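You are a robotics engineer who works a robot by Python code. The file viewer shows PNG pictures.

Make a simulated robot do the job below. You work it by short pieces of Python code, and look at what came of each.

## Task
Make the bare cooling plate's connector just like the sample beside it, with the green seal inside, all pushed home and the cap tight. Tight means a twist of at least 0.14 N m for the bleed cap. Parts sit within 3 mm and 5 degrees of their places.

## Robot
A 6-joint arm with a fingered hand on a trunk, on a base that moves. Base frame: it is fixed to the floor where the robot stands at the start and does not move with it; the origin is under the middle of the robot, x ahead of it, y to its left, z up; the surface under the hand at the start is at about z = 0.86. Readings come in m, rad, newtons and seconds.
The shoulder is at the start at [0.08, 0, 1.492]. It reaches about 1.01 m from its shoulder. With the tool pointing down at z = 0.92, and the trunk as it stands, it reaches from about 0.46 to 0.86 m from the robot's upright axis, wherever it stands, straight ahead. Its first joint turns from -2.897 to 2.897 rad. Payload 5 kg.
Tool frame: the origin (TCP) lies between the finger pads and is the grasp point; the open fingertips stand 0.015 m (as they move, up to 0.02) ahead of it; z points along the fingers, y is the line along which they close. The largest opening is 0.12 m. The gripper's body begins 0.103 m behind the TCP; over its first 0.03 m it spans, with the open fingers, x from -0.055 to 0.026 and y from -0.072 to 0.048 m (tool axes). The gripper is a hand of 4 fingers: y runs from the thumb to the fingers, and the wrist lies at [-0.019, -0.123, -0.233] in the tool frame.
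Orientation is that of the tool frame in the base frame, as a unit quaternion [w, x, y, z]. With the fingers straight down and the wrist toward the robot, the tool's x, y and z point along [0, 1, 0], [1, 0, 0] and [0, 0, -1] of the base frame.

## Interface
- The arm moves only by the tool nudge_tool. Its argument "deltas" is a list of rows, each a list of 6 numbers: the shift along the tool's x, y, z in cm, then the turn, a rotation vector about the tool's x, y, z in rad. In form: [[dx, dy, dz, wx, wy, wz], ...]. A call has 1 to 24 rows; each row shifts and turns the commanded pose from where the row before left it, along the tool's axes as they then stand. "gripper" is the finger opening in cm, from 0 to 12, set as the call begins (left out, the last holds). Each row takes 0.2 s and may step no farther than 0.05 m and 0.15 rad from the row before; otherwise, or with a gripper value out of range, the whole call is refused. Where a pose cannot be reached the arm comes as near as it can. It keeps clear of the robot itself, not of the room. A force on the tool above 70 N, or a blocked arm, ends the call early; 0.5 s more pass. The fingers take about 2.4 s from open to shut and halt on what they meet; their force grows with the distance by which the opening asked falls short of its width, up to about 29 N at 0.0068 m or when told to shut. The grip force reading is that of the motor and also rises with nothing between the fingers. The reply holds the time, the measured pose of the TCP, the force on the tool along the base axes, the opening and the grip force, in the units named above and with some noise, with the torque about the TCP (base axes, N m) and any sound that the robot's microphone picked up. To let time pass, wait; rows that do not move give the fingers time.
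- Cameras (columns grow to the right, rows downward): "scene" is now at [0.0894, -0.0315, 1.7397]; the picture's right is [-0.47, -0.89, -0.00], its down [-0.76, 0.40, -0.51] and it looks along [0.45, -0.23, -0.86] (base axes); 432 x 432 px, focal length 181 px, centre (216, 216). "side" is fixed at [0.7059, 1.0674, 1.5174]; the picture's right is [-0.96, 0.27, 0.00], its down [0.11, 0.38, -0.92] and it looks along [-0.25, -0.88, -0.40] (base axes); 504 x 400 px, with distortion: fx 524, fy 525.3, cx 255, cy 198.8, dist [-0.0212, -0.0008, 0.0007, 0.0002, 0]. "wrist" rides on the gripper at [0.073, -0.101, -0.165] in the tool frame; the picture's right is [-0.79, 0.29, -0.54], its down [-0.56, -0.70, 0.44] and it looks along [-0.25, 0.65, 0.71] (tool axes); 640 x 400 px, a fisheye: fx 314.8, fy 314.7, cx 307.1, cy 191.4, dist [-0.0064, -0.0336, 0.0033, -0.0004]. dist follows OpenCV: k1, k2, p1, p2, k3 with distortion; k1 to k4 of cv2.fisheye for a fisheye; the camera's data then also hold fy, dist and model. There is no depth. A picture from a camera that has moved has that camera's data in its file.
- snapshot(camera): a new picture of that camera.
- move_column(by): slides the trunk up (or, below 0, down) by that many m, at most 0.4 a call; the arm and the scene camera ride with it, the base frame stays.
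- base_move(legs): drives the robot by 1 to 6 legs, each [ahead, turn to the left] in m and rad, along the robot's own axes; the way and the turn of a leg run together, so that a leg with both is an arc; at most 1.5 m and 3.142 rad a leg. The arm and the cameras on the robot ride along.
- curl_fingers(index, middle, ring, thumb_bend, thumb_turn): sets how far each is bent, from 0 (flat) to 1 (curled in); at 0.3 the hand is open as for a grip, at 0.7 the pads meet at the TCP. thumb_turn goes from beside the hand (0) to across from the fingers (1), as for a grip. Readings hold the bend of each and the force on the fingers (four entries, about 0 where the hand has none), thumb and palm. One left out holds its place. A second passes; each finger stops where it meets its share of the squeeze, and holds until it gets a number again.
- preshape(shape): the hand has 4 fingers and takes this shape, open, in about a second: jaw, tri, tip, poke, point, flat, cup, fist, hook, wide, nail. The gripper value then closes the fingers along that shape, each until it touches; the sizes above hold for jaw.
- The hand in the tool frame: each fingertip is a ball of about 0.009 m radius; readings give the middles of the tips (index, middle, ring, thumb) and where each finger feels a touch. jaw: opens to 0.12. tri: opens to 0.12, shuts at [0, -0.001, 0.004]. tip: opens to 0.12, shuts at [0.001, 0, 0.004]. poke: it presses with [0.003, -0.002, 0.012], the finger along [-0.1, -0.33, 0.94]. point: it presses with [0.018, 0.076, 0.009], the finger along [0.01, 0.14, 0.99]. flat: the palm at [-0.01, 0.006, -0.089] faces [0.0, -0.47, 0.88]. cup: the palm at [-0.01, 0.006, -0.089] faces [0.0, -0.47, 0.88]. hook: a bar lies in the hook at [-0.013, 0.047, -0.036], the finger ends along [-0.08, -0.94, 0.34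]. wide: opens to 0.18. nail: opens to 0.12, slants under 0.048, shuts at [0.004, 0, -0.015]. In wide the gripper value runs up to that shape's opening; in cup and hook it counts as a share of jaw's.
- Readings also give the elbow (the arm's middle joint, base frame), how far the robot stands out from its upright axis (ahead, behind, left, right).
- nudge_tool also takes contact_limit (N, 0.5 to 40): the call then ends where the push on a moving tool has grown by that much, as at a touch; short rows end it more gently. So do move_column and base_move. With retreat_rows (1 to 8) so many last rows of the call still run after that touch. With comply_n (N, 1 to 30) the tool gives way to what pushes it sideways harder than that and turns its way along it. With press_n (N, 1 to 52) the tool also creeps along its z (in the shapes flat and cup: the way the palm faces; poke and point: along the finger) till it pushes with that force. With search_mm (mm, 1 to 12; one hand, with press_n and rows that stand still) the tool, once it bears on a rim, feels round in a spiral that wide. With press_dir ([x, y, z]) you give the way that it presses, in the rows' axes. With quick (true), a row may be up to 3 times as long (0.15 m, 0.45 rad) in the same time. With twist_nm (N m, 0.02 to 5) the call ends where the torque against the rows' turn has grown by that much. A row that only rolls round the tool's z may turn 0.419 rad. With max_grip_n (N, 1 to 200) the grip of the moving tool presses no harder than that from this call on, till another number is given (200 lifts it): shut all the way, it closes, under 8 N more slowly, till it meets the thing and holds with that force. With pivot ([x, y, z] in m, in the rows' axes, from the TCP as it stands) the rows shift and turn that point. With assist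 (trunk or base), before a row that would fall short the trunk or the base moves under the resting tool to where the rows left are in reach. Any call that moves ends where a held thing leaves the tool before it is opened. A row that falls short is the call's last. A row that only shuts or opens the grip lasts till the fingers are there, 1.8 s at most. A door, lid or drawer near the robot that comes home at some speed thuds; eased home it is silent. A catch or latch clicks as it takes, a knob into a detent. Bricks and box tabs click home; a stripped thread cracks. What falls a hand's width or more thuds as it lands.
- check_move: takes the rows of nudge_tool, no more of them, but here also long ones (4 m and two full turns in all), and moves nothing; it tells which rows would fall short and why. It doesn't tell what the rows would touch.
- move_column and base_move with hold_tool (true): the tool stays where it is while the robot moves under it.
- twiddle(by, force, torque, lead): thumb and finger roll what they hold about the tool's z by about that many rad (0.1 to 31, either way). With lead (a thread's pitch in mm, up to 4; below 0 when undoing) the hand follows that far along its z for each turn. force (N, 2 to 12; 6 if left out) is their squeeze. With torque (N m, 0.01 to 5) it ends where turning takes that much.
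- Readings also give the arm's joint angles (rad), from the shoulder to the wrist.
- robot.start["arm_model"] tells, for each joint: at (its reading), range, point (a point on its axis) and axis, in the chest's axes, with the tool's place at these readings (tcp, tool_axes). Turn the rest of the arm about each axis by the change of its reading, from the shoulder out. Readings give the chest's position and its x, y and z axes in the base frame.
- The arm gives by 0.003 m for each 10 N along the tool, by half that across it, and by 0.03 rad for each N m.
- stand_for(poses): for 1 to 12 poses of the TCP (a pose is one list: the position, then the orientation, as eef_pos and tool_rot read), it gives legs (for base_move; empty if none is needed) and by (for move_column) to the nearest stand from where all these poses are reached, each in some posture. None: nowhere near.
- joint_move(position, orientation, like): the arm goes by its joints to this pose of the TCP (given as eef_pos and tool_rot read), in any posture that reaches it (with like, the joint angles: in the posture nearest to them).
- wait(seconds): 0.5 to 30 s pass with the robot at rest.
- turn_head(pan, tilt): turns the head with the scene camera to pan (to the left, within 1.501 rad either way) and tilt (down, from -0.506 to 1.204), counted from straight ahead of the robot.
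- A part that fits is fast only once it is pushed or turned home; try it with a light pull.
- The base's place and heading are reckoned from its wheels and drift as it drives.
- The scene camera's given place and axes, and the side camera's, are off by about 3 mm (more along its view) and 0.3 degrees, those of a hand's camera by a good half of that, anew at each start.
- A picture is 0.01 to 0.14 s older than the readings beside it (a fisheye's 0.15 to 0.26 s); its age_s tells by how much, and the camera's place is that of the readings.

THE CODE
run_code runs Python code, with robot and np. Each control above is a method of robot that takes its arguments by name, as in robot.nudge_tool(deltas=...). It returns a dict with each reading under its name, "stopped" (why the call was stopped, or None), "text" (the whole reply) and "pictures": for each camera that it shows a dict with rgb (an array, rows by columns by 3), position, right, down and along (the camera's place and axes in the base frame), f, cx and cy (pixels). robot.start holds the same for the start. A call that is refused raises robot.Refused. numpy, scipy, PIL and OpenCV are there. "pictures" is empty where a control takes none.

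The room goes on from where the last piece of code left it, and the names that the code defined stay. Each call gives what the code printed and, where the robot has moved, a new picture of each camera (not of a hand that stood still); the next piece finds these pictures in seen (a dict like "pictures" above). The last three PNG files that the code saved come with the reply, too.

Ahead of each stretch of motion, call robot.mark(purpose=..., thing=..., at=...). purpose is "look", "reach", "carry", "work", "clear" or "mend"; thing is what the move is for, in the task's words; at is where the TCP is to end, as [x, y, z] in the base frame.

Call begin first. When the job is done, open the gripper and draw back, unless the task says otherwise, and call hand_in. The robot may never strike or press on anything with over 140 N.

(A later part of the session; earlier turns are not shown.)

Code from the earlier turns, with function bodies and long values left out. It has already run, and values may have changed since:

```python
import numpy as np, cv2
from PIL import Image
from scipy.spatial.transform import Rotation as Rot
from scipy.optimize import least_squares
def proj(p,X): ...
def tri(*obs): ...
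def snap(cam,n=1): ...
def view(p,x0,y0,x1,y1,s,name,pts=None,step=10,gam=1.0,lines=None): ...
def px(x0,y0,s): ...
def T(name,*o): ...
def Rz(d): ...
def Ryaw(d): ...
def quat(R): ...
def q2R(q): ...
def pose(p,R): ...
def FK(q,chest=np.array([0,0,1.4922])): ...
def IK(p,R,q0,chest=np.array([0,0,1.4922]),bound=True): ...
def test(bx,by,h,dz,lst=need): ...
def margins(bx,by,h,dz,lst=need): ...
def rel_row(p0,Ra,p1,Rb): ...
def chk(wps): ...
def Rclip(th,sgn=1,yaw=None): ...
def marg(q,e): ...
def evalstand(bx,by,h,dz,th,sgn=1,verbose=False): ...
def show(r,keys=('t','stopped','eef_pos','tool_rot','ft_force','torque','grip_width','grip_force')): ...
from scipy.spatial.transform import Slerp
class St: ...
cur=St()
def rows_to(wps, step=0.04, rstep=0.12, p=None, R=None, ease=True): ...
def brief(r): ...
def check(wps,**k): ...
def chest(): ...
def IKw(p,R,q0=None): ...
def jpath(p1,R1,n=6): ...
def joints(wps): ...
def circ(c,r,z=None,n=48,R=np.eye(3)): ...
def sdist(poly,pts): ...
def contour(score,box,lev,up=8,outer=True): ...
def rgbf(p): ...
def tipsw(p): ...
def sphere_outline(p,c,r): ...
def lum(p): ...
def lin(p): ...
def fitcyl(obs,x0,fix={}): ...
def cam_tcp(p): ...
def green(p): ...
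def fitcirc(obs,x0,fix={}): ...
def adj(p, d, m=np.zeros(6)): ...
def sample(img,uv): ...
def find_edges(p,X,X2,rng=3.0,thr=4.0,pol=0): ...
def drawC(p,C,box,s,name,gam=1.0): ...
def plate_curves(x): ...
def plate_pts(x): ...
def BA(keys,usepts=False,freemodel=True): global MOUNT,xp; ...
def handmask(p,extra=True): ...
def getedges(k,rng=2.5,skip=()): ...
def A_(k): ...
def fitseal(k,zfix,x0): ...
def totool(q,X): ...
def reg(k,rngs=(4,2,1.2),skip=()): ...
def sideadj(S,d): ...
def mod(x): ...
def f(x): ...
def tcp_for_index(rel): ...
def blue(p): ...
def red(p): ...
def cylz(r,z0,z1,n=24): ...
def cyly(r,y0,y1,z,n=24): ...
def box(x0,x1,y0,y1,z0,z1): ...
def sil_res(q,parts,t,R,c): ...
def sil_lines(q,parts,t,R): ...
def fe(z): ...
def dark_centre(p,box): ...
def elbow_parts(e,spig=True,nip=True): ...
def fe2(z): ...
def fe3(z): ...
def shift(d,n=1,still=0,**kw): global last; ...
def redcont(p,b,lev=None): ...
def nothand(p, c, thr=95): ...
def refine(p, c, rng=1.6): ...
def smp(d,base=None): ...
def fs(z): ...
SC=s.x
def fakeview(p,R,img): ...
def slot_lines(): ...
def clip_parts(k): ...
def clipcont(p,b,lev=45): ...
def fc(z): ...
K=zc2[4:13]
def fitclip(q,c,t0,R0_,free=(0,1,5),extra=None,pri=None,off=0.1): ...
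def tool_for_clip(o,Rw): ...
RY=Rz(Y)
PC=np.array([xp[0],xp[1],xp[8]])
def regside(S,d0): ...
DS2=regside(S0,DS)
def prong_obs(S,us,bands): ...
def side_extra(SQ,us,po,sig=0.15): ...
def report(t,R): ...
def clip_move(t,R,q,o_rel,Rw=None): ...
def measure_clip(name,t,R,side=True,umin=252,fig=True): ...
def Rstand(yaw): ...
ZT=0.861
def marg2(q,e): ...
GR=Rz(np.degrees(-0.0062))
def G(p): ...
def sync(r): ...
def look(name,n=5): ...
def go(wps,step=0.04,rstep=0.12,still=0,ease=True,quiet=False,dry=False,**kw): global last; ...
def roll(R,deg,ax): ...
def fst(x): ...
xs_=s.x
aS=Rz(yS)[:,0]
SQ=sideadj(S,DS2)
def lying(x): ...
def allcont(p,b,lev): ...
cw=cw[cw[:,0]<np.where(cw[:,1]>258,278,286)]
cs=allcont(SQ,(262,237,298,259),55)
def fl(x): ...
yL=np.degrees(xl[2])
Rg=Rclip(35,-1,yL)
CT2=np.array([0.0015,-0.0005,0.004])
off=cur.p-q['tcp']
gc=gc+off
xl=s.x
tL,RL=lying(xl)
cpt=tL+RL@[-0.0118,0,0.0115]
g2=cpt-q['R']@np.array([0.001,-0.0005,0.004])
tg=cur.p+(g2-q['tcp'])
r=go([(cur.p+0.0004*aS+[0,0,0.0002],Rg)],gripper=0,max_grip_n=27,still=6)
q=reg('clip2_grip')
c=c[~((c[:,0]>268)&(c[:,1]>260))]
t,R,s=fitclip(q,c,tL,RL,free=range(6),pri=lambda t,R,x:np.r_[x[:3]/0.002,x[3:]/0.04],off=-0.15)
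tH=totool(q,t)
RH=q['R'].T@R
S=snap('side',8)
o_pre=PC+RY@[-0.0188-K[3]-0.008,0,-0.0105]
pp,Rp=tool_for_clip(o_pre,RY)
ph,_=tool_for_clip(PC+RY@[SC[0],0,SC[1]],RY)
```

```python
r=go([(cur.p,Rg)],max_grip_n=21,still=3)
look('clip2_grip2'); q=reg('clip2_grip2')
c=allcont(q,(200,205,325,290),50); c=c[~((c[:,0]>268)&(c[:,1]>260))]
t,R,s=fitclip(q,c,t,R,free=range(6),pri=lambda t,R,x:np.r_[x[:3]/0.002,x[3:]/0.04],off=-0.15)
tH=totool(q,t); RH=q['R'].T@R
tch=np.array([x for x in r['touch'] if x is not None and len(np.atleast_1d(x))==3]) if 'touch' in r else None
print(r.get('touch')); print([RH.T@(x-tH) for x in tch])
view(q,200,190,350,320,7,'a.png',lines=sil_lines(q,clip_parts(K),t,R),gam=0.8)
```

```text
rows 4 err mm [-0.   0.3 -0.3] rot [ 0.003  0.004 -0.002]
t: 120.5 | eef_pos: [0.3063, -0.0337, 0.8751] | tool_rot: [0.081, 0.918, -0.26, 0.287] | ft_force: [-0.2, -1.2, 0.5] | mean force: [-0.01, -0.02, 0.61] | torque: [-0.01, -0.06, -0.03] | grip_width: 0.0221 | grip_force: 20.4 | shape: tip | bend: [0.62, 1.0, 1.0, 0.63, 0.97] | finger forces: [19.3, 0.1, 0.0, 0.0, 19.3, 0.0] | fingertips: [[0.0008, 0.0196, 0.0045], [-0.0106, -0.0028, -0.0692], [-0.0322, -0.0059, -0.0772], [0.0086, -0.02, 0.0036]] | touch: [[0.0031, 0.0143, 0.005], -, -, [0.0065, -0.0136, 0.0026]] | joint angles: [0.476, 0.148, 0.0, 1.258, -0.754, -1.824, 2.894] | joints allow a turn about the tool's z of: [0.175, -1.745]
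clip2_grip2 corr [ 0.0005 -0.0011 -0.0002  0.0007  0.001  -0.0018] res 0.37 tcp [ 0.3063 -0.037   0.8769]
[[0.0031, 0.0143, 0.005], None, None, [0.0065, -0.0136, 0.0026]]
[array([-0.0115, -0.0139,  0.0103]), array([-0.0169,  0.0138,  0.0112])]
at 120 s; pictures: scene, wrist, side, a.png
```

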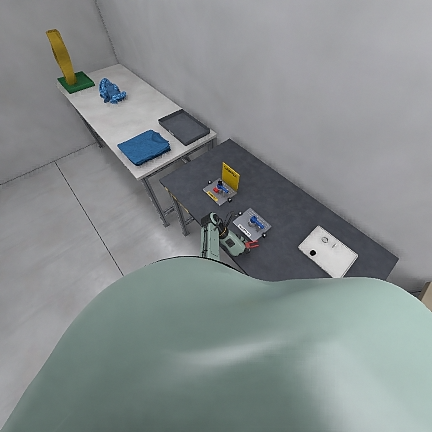

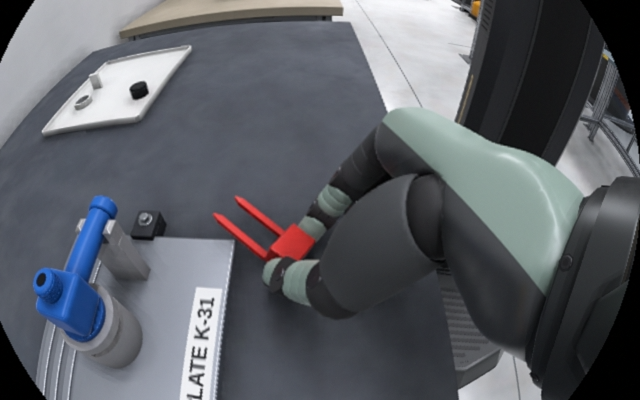

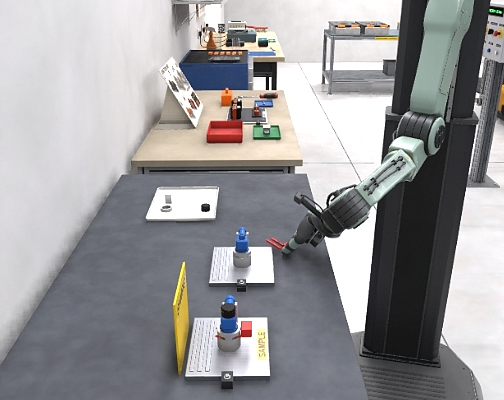

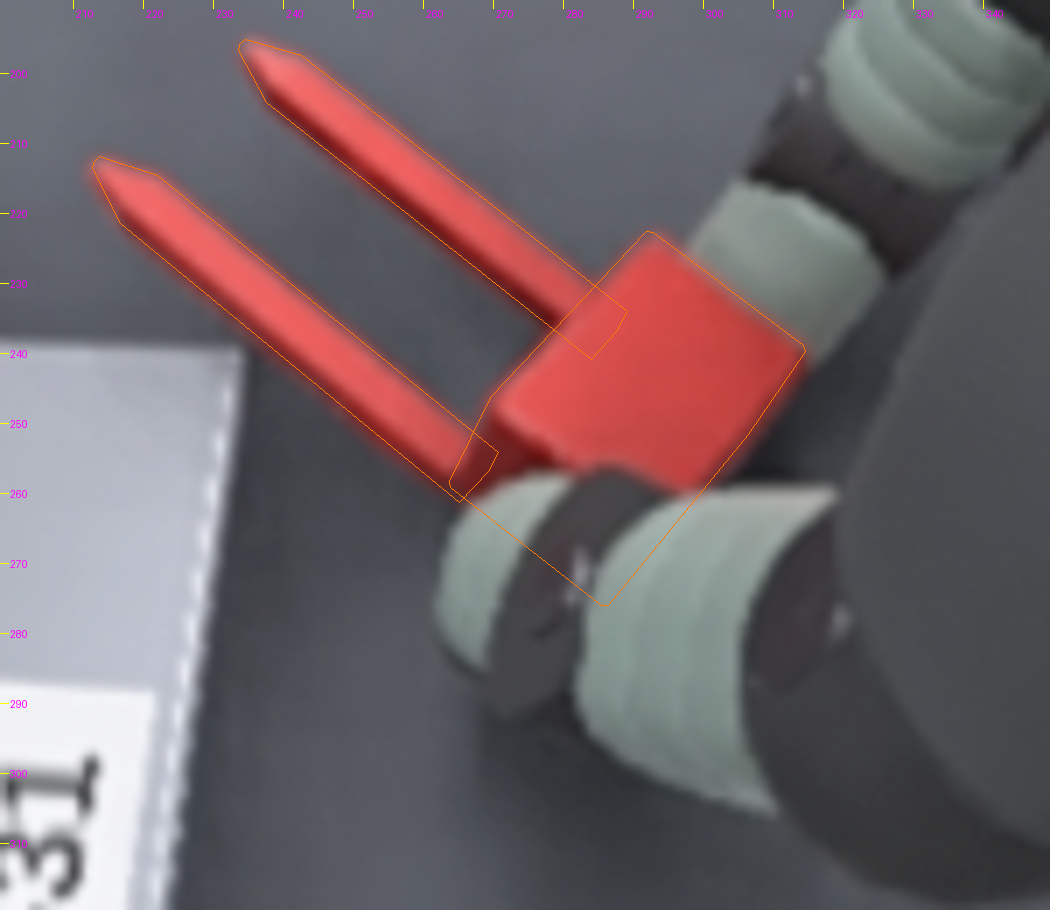

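```python
for i in range(2):
    r=robot.wait(seconds=0.6); last=r; print(r['fingertips'][0],r['fingertips'][3],r['touch'],r['finger forces'],r['bend'])
look('clip2_grip3'); q=reg('clip2_grip3')
c=allcont(q,(200,180,325,290),50); c=c[~((c[:,0]>258)&(c[:,1]>255))]
t,R,s=fitclip(q,c,t,R,free=range(6),pri=lambda t,R,x:np.r_[x[:3]/0.002,x[3:]/0.04],off=-0.15)
tH=totool(q,t); RH=q['R'].T@R
print([RH.T@(np.array(x)-tH) for x in r['touch'] if x is not None],t,Rot.from_matrix(R).as_euler('ZYX',degrees=True),'rear edge z',(t+R@[-K[0],0,0])[2])
view(q,200,180,350,320,7,'a.png',lines=sil_lines(q,clip_parts(K),t,R),gam=0.8)
```

```text
[0.0008, 0.0196, 0.0045] [0.0045, -0.0215, 0.0036] [[0.0023, 0.014, 0.0047], None, None, [0.0033, -0.0143, 0.0039]] [19.4, 0.0, 0.0, 0.0, 19.4, 0.0] [0.62, 1.0, 1.0, 0.63, 0.99]
[0.0008, 0.0196, 0.0045] [0.0032, -0.0207, 0.0046] [[0.0016, 0.014, 0.0049], None, None, [0.0021, -0.0138, 0.0034]] [19.1, 0.0, 0.0, 0.1, 19.1, 0.0] [0.62, 1.0, 1.0, 0.63, 1.0]
clip2_grip3 corr [ 0.0005 -0.001  -0.0003  0.0007  0.001  -0.0021] res 0.34 tcp [ 0.3063 -0.037   0.8768]
[array([-0.0122, -0.0149,  0.0082]), array([-0.0146,  0.0129,  0.0089])] [ 0.3225 -0.0472  0.8698] [-37.3544 -15.3739   3.1258] rear edge z 0.8646854274524776
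at 122 s; pictures: scene, wrist, side, a.png
```

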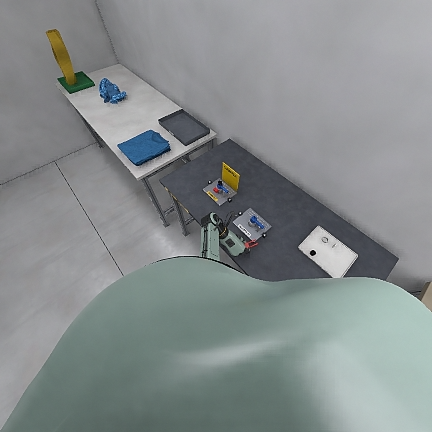

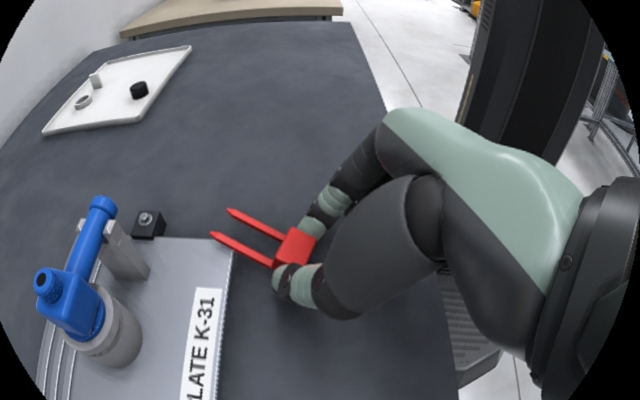

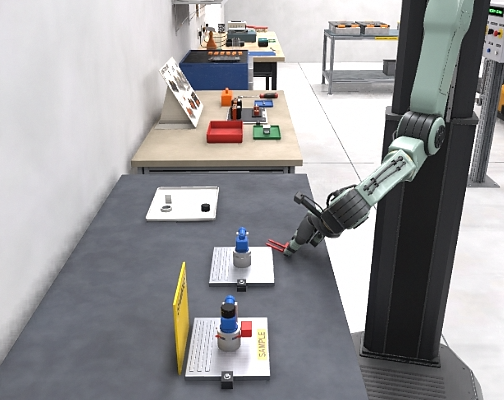

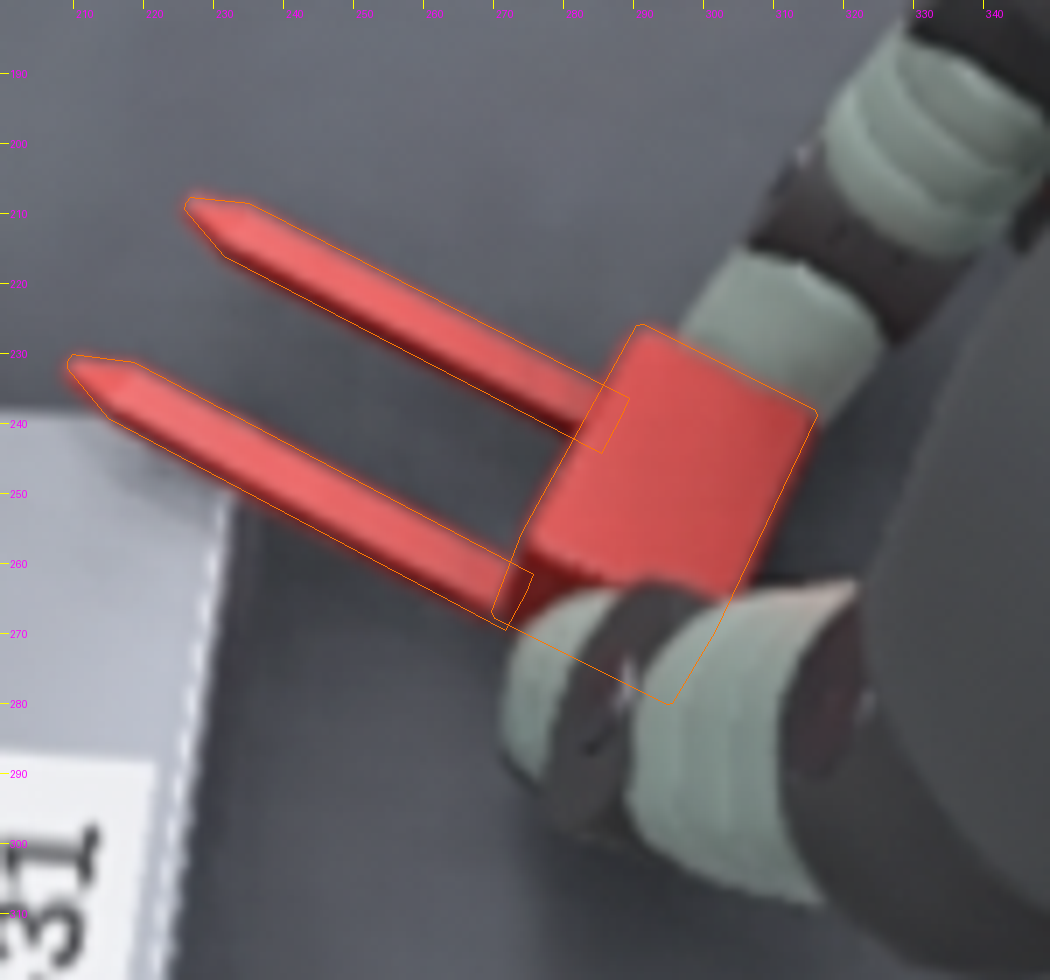

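```python
look('k0'); q=reg('k0')
Image.fromarray(q['rgb']).resize((1280,800),Image.BICUBIC).save('c.png')
t0,R0_=q['tcp']+q['R']@tH,q['R']@RH
view(q,150,170,350,320,5,'a.png',lines=sil_lines(q,clip_parts(K),t0,R0_),gam=0.8)
S=snap('side',5); Image.fromarray(S['rgb']).resize((1008,800),Image.BICUBIC).save('b.png')
brief(last); report(t0,R0_)
print(GR)
```

```text
k0 corr [ 0.0005 -0.001  -0.0003  0.0008  0.0011 -0.0022] res 0.33 tcp [ 0.3064 -0.037   0.8768]
t: 121.7 | eef_pos: [0.3062, -0.0337, 0.8751] | tool_rot: [0.08, 0.918, -0.261, 0.288] | ft_force: [-0.4, 1.3, 0.3] | mean force: [-0.12, -0.1, 0.04] | torque: [-0.03, -0.01, 0.04] | grip_width: 0.0215 | grip_force: 20.5 | shape: tip | bend: [0.62, 1.0, 1.0, 0.63, 1.0] | finger forces: [19.1, 0.0, 0.0, 0.1, 19.1, 0.0] | fingertips: [[0.0008, 0.0196, 0.0045], [-0.0106, -0.0028, -0.0692], [-0.0322, -0.0059, -0.0772], [0.0032, -0.0207, 0.0046]] | touch: [[0.0016, 0.014, 0.0049], -, -, [0.0021, -0.0138, 0.0034]] | joint angles: [0.476, 0.148, 0.0, 1.258, -0.754, -1.824, 2.894]
origin (a,l,z) mm [-105.4  -76.   -41.3] rot(a,l,z) deg [  0.13 -15.77 -21.4 ]
  tip -1 [ -67.1 -103.9  -27.4]
  tip 1 [-58.8 -82.5 -26.2]
[[ 1.      0.0062  0.    ]
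 [-0.0062  1.     -0.    ]
 [-0.      0.      1.    ]]
at 122 s; pictures: c.png, a.png, b.png
```

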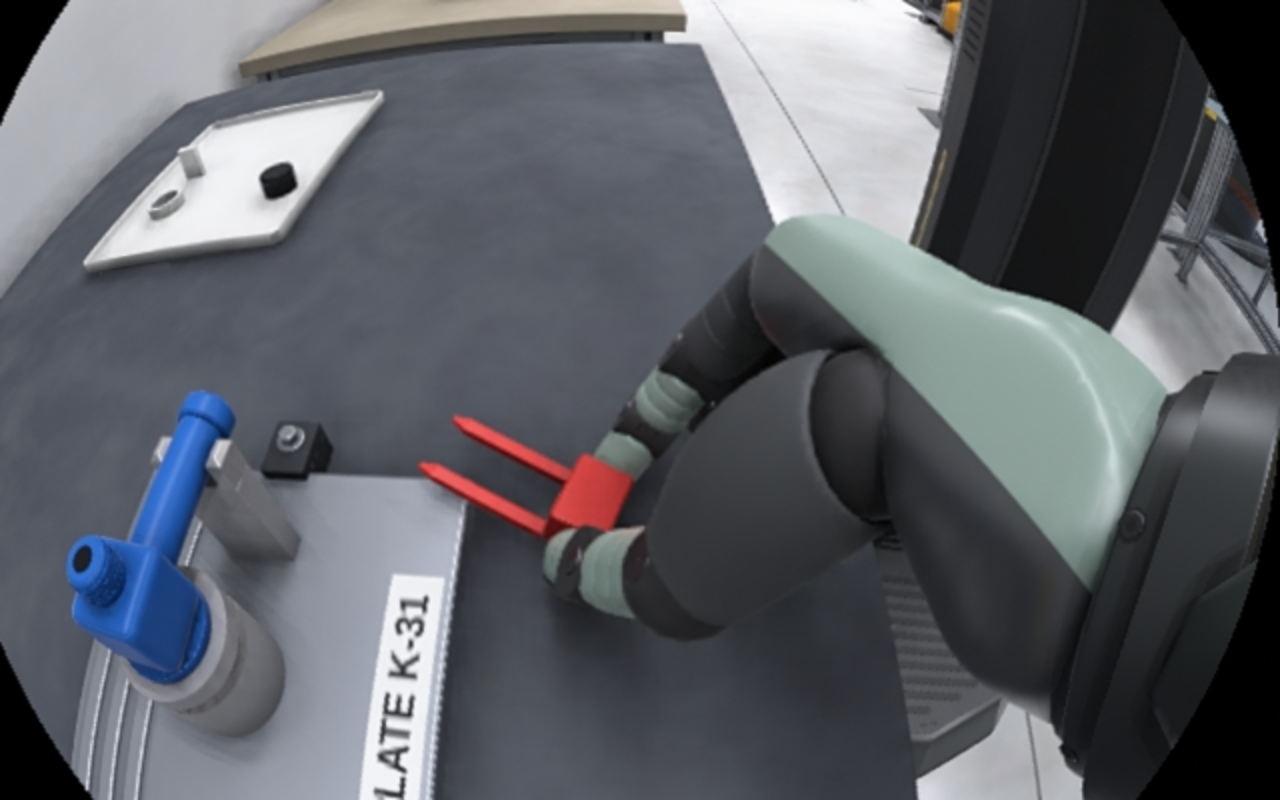

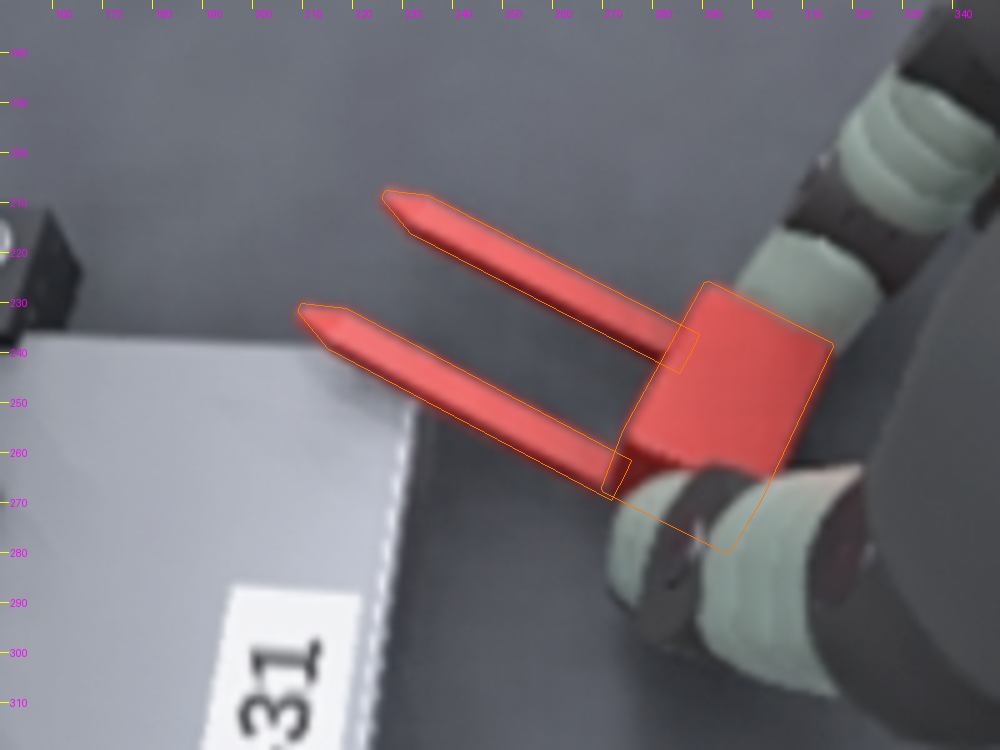

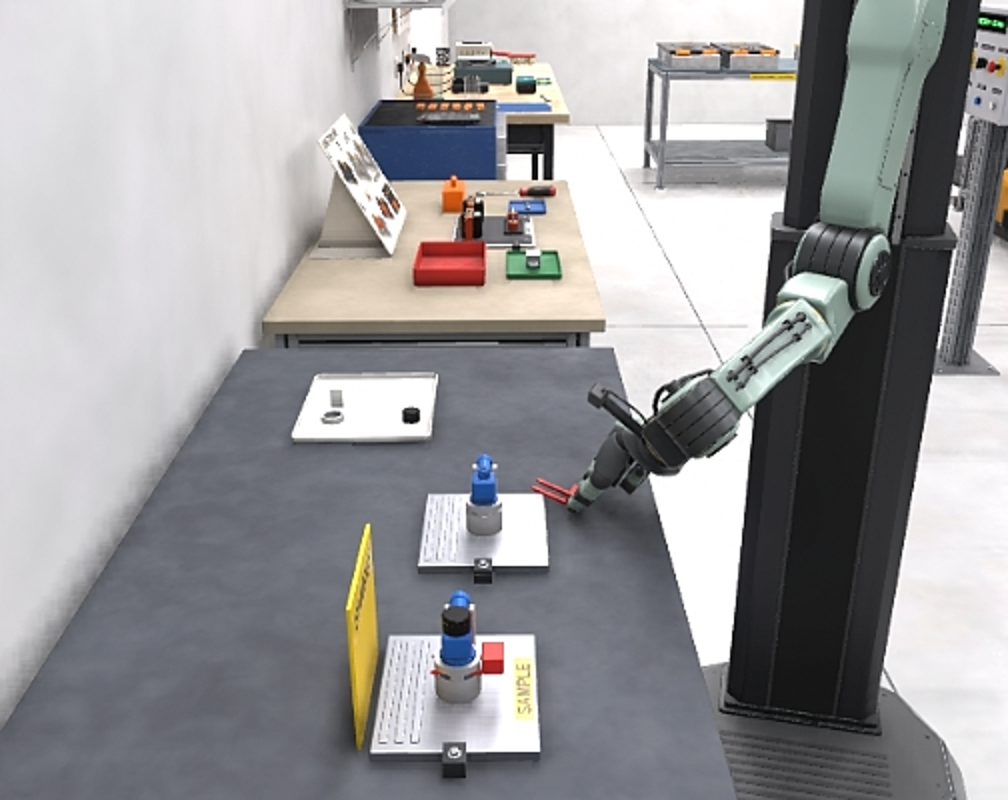

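```python
o_pre=PC+RY@np.array([-0.0188-K[3]-0.008,0,-0.0105])
pP,RP=tool_for_clip(o_pre,RY)
Rmid=Slerp([0,1],Rot.from_matrix(np.array([cur.R,RP])))
w1=(cur.p+[0,0.004,0.022],Rmid(0.1).as_matrix())
w2=(pP+RY@np.array([-0.014,-0.022,0.002]),Rmid(0.8).as_matrix())
wps=[w1,w2,(pP,RP)]
for p,R in wps:
    t=p+R@tH; Rc=R@RH; report(t,Rc)
go(wps,step=0.012,rstep=0.06,still=2,dry=True)
robot.mark(purpose='carry',thing='red clip',at=[float(x) for x in pP])
r=go(wps,step=0.012,rstep=0.06,still=2)
```

```text
origin (a,l,z) mm [-106.1  -71.   -21.1] rot(a,l,z) deg [  0.23 -14.33 -18.99]
  tip -1 [-66.3 -97.2  -8.3]
  tip 1 [-58.9 -75.5  -7.2]
origin (a,l,z) mm [-88.1 -23.2  -7.6] rot(a,l,z) deg [ 0.05 -3.18 -4.22]
  tip -1 [-41.3 -38.2  -3.1]
  tip 1 [-39.6 -15.3  -3.1]
origin (a,l,z) mm [-74.8  -0.  -10.5] rot(a,l,z) deg [ 0. -0. -0.]
  tip -1 [-26.8 -11.5  -8.7]
  tip 1 [-26.8  11.5  -8.7]
13 every row is in reach
fingertips at the last pose, as now bent (base frame): [[0.354, 0.006, 0.91], [0.323, 0.037, 0.975], [0.3, 0.043, 0.975], [0.362, 0.046, 0.91]]
rows 13 err mm [-2.   0.7 -0.1] rot [-0.001 -0.001 -0.004]
t: 124.3 | eef_pos: [0.3532, 0.025, 0.9123] | tool_rot: [0.031, 0.982, -0.085, 0.166] | ft_force: [0.3, 0.5, -1.0] | mean force: [-0.02, 0.08, -0.45] | torque: [-0.01, -0.01, 0.01] | grip_width: 0.0219 | grip_force: 21.0 | shape: tip | bend: [0.62, 1.0, 1.0, 0.62, 1.0] | finger forces: [19.8, 0.0, 0.0, 0.0, 19.9, 0.0] | fingertips: [[0.0008, 0.0196, 0.0045], [-0.0106, -0.0028, -0.0692], [-0.0322, -0.0059, -0.0772], [-0.0007, -0.0206, 0.0024]] | touch: [[0.0012, 0.0136, 0.0047], -, -, [-0.0006, -0.0137, 0.0032]] | joint angles: [0.489, 0.234, 0.0, 1.34, -0.716, -1.817, 2.346] | joints allow a turn about the tool's z of: [0.698, -5.061]
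at 124 s; pictures: scene, wrist, side
```

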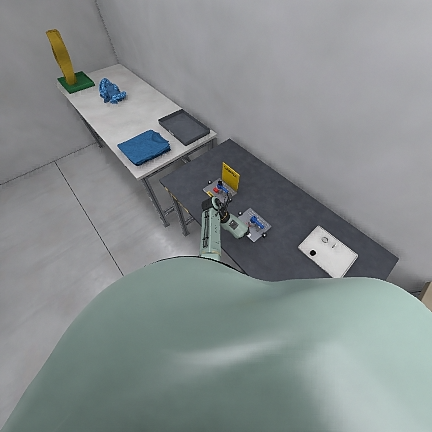

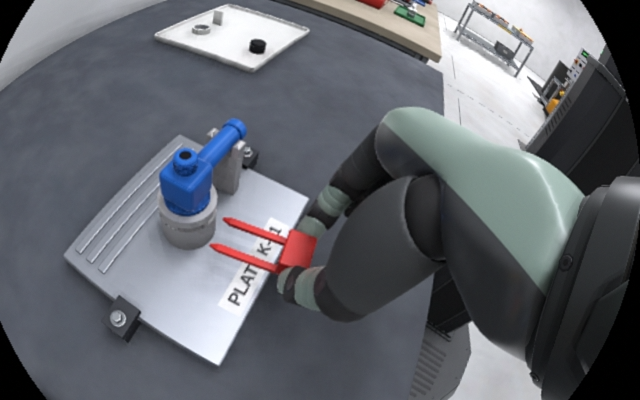

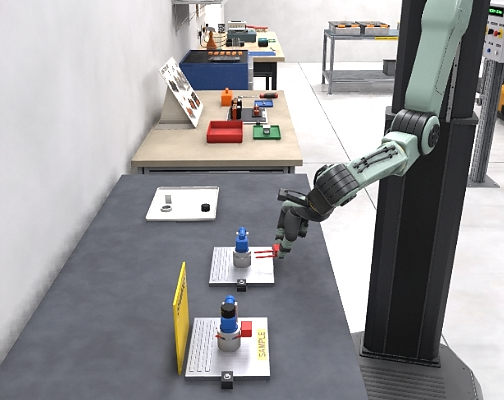

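```python
look('k1'); q=reg('k1')
c=allcont(q,(200,205,330,295),50)
c=c[~((c[:,0]>274)&(c[:,1]>263))]
t0,R0_=q['tcp']+q['R']@tH,q['R']@RH
t,R,s=fitclip(q,c,t0,R0_,free=(0,1,5),pri=lambda t,R,x:np.r_[x[:2]/0.005,x[2]/0.3])
report(t,R)
t,R,s=fitclip(q,c,t,R,free=range(6),pri=lambda t,R,x:np.r_[x[:3]/0.002,x[3:]/0.06])
report(t,R); print(s.cost,len(c))
view(q,150,170,350,320,6,'a.png',lines=sil_lines(q,clip_parts(K),t,R)+slot_lines(),gam=0.8)
S=snap('side',10); SQ=sideadj(S,DS2)
view(SQ,225,225,300,272,14,'b.png',step=5,lines=sil_lines(SQ,clip_parts(K),t,R))
view(SQ,225,225,300,272,14,'c.png',step=5)
```

```text
k1 corr [-0.0001 -0.0018 -0.0003 -0.0021  0.0019 -0.0027] res 0.24 tcp [0.356  0.0211 0.9131]
origin (a,l,z) mm [-77.    1.3  -9.8] rot(a,l,z) deg [-0.28 -0.03  7.87]
  tip -1 [-27.9  -3.5  -7.9]
  tip 1 [-31.1  19.3  -8.1]
origin (a,l,z) mm [-77.    0.1 -11.6] rot(a,l,z) deg [-2.4  -0.18  8.07]
  tip -1 [-27.9  -4.5  -9.3]
  tip 1 [-31.1  18.2 -10.3]
42.94598453671844 666
at 124 s; pictures: a.png, b.png, c.png
```

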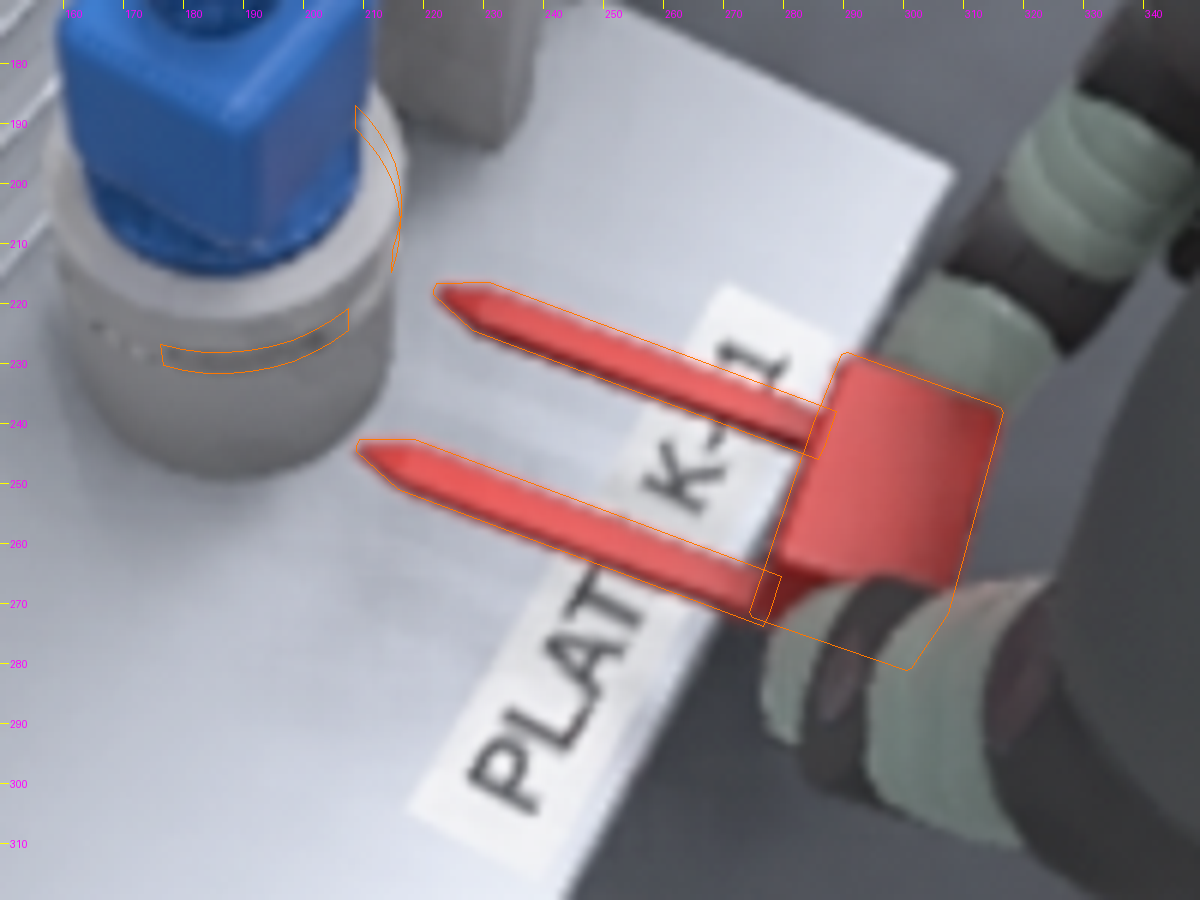

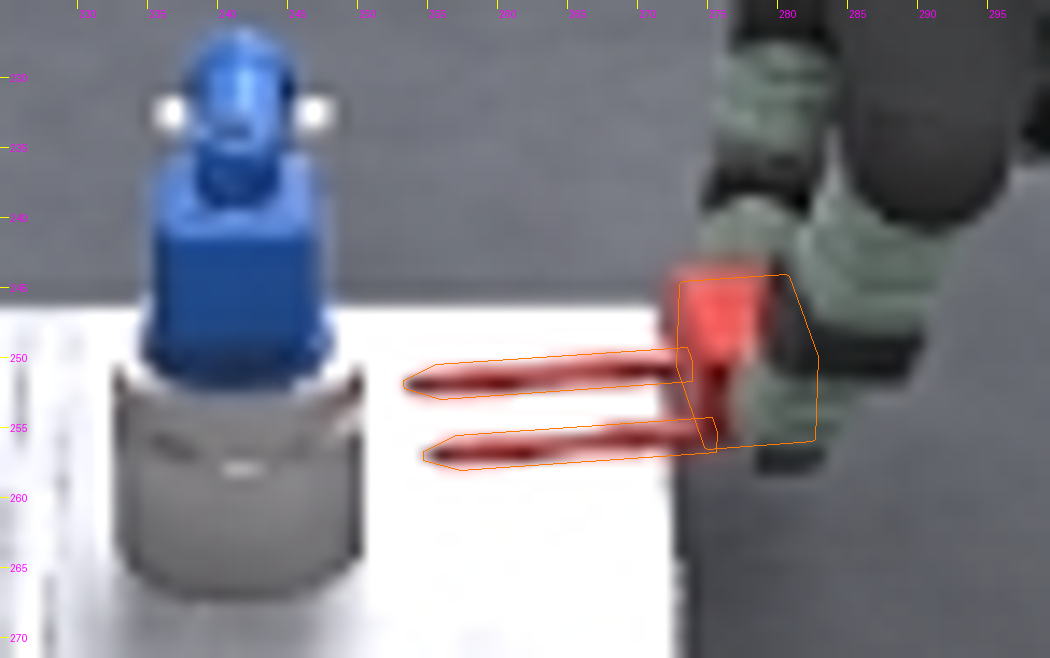

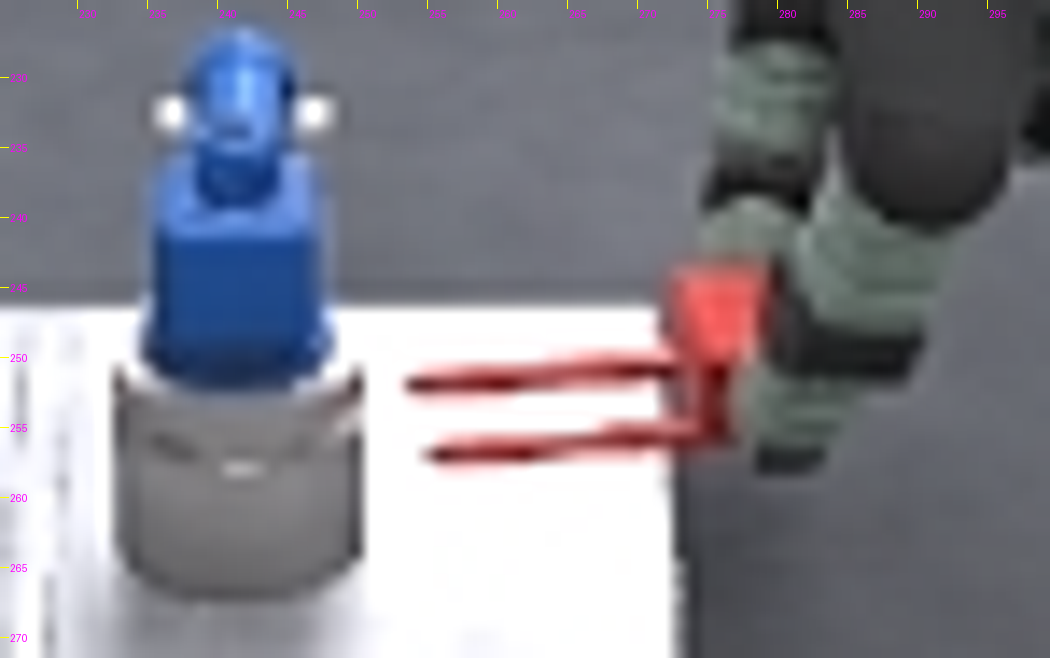

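```python
def meas2(name,side=True,prit=0.002,prir=0.05,umin=252,fig=True,cut=(274,263),bx=(170,195,335,295)):
    look(name); q=reg(name); S=snap('side',10); SQ=sideadj(S,DS2)
    c=allcont(q,bx,50); c=c[~((c[:,0]>cut[0])&(c[:,1]>cut[1]))]
    t0,R0_=q['tcp']+q['R']@tH,q['R']@RH
    ex=None
    if side:
        ue=proj(SQ,t0)[0][0]; us=np.arange(int(max(umin,proj(SQ,t0+R0_@[K[3]-0.008,0,0])[0][0])+1),int(min(ue-2,270)),2)
        v=proj(SQ,t0+np.array([[0.02,-K[4],0.0018],[0.02,K[4],0.0018]])@R0_.T)[:,1]
        po=prong_obs(S,us,[(v[0]-2.4,v[0]+2.3),(v[1]-2.3,v[1]+2.5)]); ex=side_extra(SQ,us,po)
    t,R,s=fitclip(q,c,t0,R0_,free=range(6),extra=ex,pri=lambda t,R,x:np.r_[x[:3]/prit,x[3:]/prir]); report(t,R); print('cost',round(s.cost,1),len(c))
    view(q,150,170,350,320,6,'a.png',lines=sil_lines(q,clip_parts(K),t,R)+slot_lines() if fig else None,gam=0.8)
    view(SQ,225,225,300,272,14,'b.png',step=5)
    return q,t,R
tH=totool(q,t); RH=q['R'].T@R
q,t,R=meas2('k1')
tH=totool(q,t); RH=q['R'].T@R; print(tH,RH)
for nm,i in (('index',0),('thumb',3)):
    print(nm,np.round(R.T@(q['tcp']+q['R']@np.array(last['touch'][i])-t)*1000,1))
pN,RN=clip_move(t,R,q,[-0.0188-K[3]-0.003,0,-0.0109]); print(pN-cur.p); go([(pN,RN)],step=0.004,rstep=0.04,dry=True); print(joints([(pN,RN)]))
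```

```text
k1 corr [-0.0001 -0.0018 -0.0003 -0.0022  0.0016 -0.0028] res 0.37 tcp [0.356  0.0211 0.9131]
origin (a,l,z) mm [-77.   -0.1 -11.9] rot(a,l,z) deg [-2.4  -0.35  8.18]
  tip -1 [-27.8  -4.5  -9.5]
  tip 1 [-31.1  18.2 -10.5]
cost 43.6 666
[ 0.009  -0.0006  0.018 ] [[ 0.9438 -0.0594  0.3252]
 [-0.0612 -0.9981 -0.0049]
 [ 0.3248 -0.0153 -0.9456]]
index [-12.5 -13.5   9.9]
thumb [-13.   13.9  10.9]
[ 0.0073 -0.0004  0.0011]
5 every row is in reach
fingertips at the last pose, as now bent (base frame): [[0.358, 0.006, 0.91], [0.331, 0.039, 0.976], [0.31, 0.048, 0.977], [0.368, 0.046, 0.911]]
[0.363 0.021 0.914] [-109.5  -18.1   -5.7] [ 0.53  0.29  1.28 -0.65 -1.86  2.45] 0.0
None
at 124 s; pictures: scene, wrist, side, a.png, b.png
```

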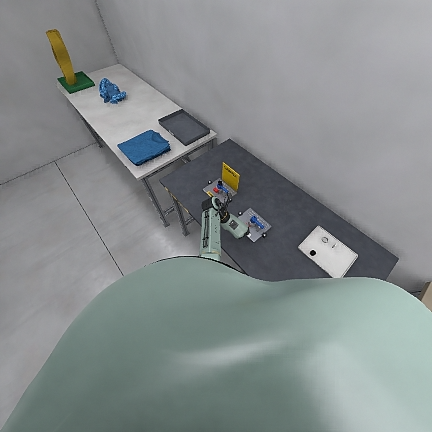

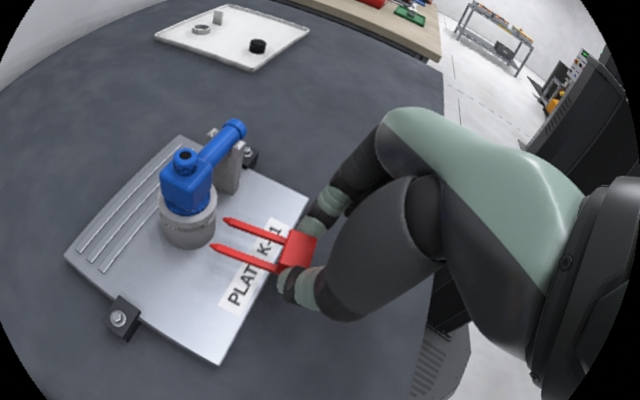

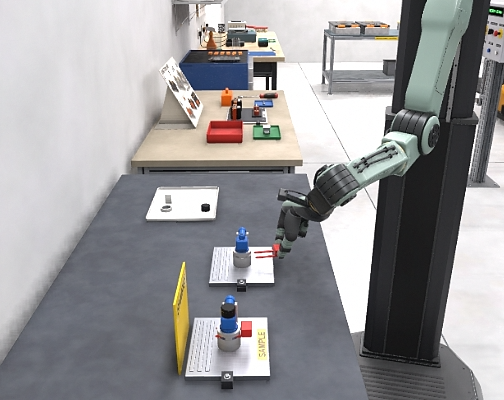

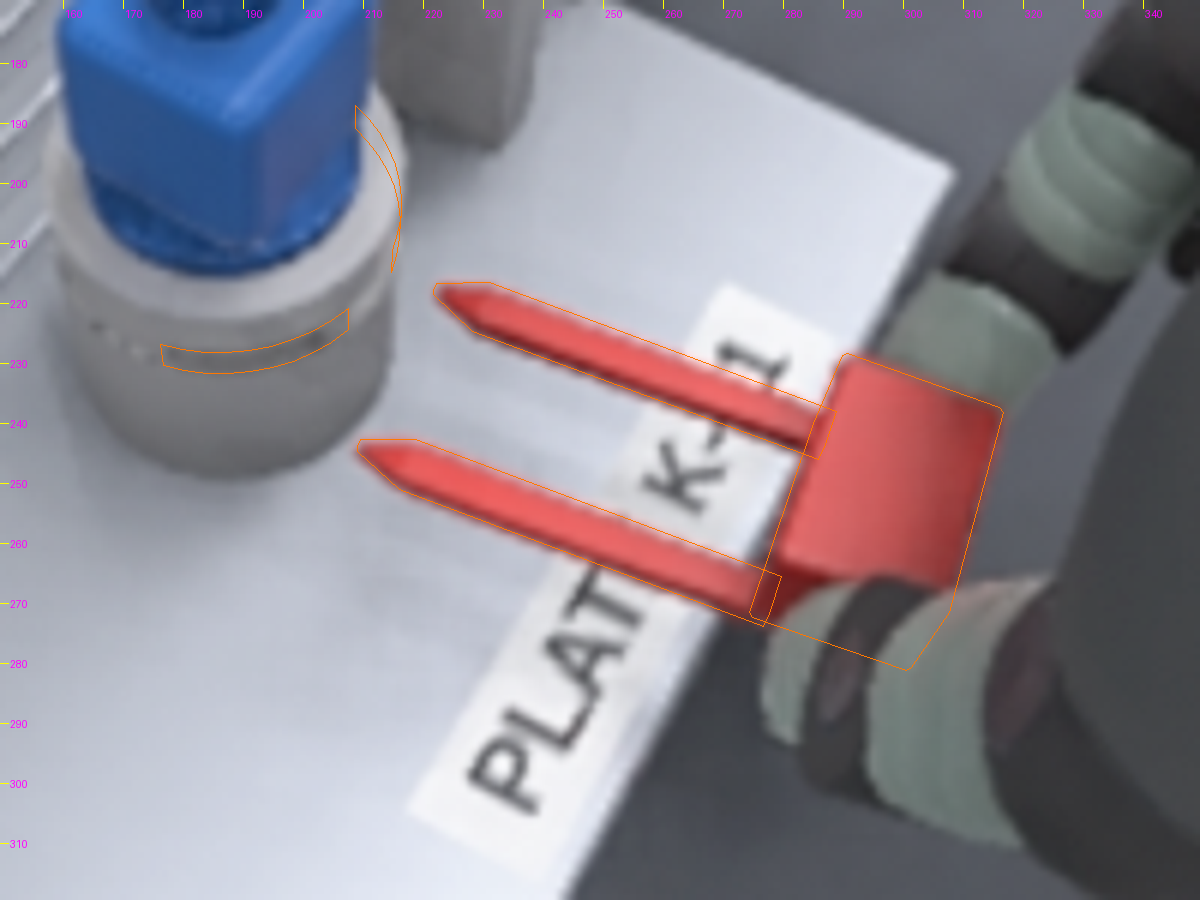

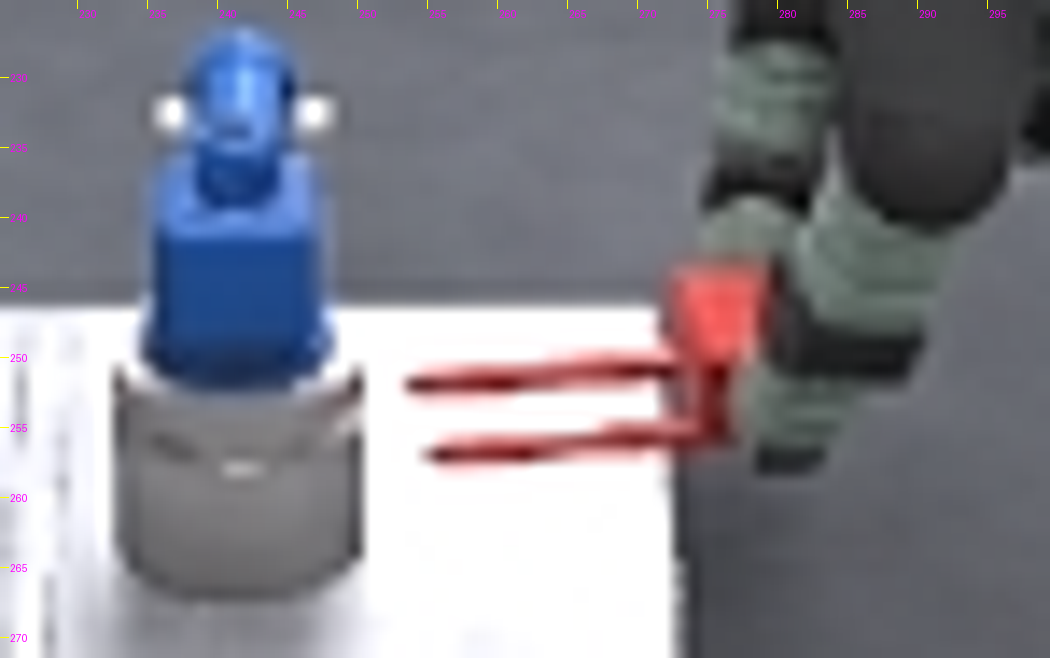

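```python
robot.mark(purpose='carry',thing='red clip',at=[float(x) for x in pN])
r=go([(pN,RN)],step=0.004,rstep=0.04,still=2,contact_limit=4)
q,t,R=meas2('k2',prit=0.001,prir=0.03)
```

```text
rows 7 err mm [-0.8  2.3  0.8] rot [-0.001  0.005  0.003]
t: 125.9 | eef_pos: [0.3617, 0.0262, 0.9143] | tool_rot: [0.022, 0.974, -0.155, 0.161] | ft_force: [-0.7, 0.1, -0.2] | mean force: [-0.15, 0.28, -0.41] | torque: [-0.01, -0.02, -0.01] | grip_width: 0.022 | grip_force: 21.7 | shape: tip | bend: [0.62, 1.0, 1.0, 0.62, 1.0] | finger forces: [19.3, 0.1, 0.1, 0.0, 19.4, 0.0] | fingertips: [[0.0008, 0.0196, 0.0045], [-0.0106, -0.0028, -0.0692], [-0.0322, -0.0059, -0.0772], [0.0001, -0.0212, 0.0026]] | touch: [[0.001, 0.0142, 0.0041], -, -, [0.0004, -0.0137, 0.0029]] | joint angles: [0.52, 0.295, 0.0, 1.274, -0.653, -1.864, 2.452] | joints allow a turn about the tool's z of: [0.524, -5.236]
k2 corr [ 0.0009 -0.0017 -0.0001 -0.0014  0.0012 -0.0019] res 0.21 tcp [0.3626 0.021  0.9147]
origin (a,l,z) mm [-70.2  -0.2 -10.9] rot(a,l,z) deg [-0.15  0.05 -0.82]
  tip -1 [-22.4 -12.3  -9.1]
  tip 1 [-22.   10.6  -9.2]
cost 63.1 665
at 126 s; pictures: scene, wrist, side, a.png, b.png
```

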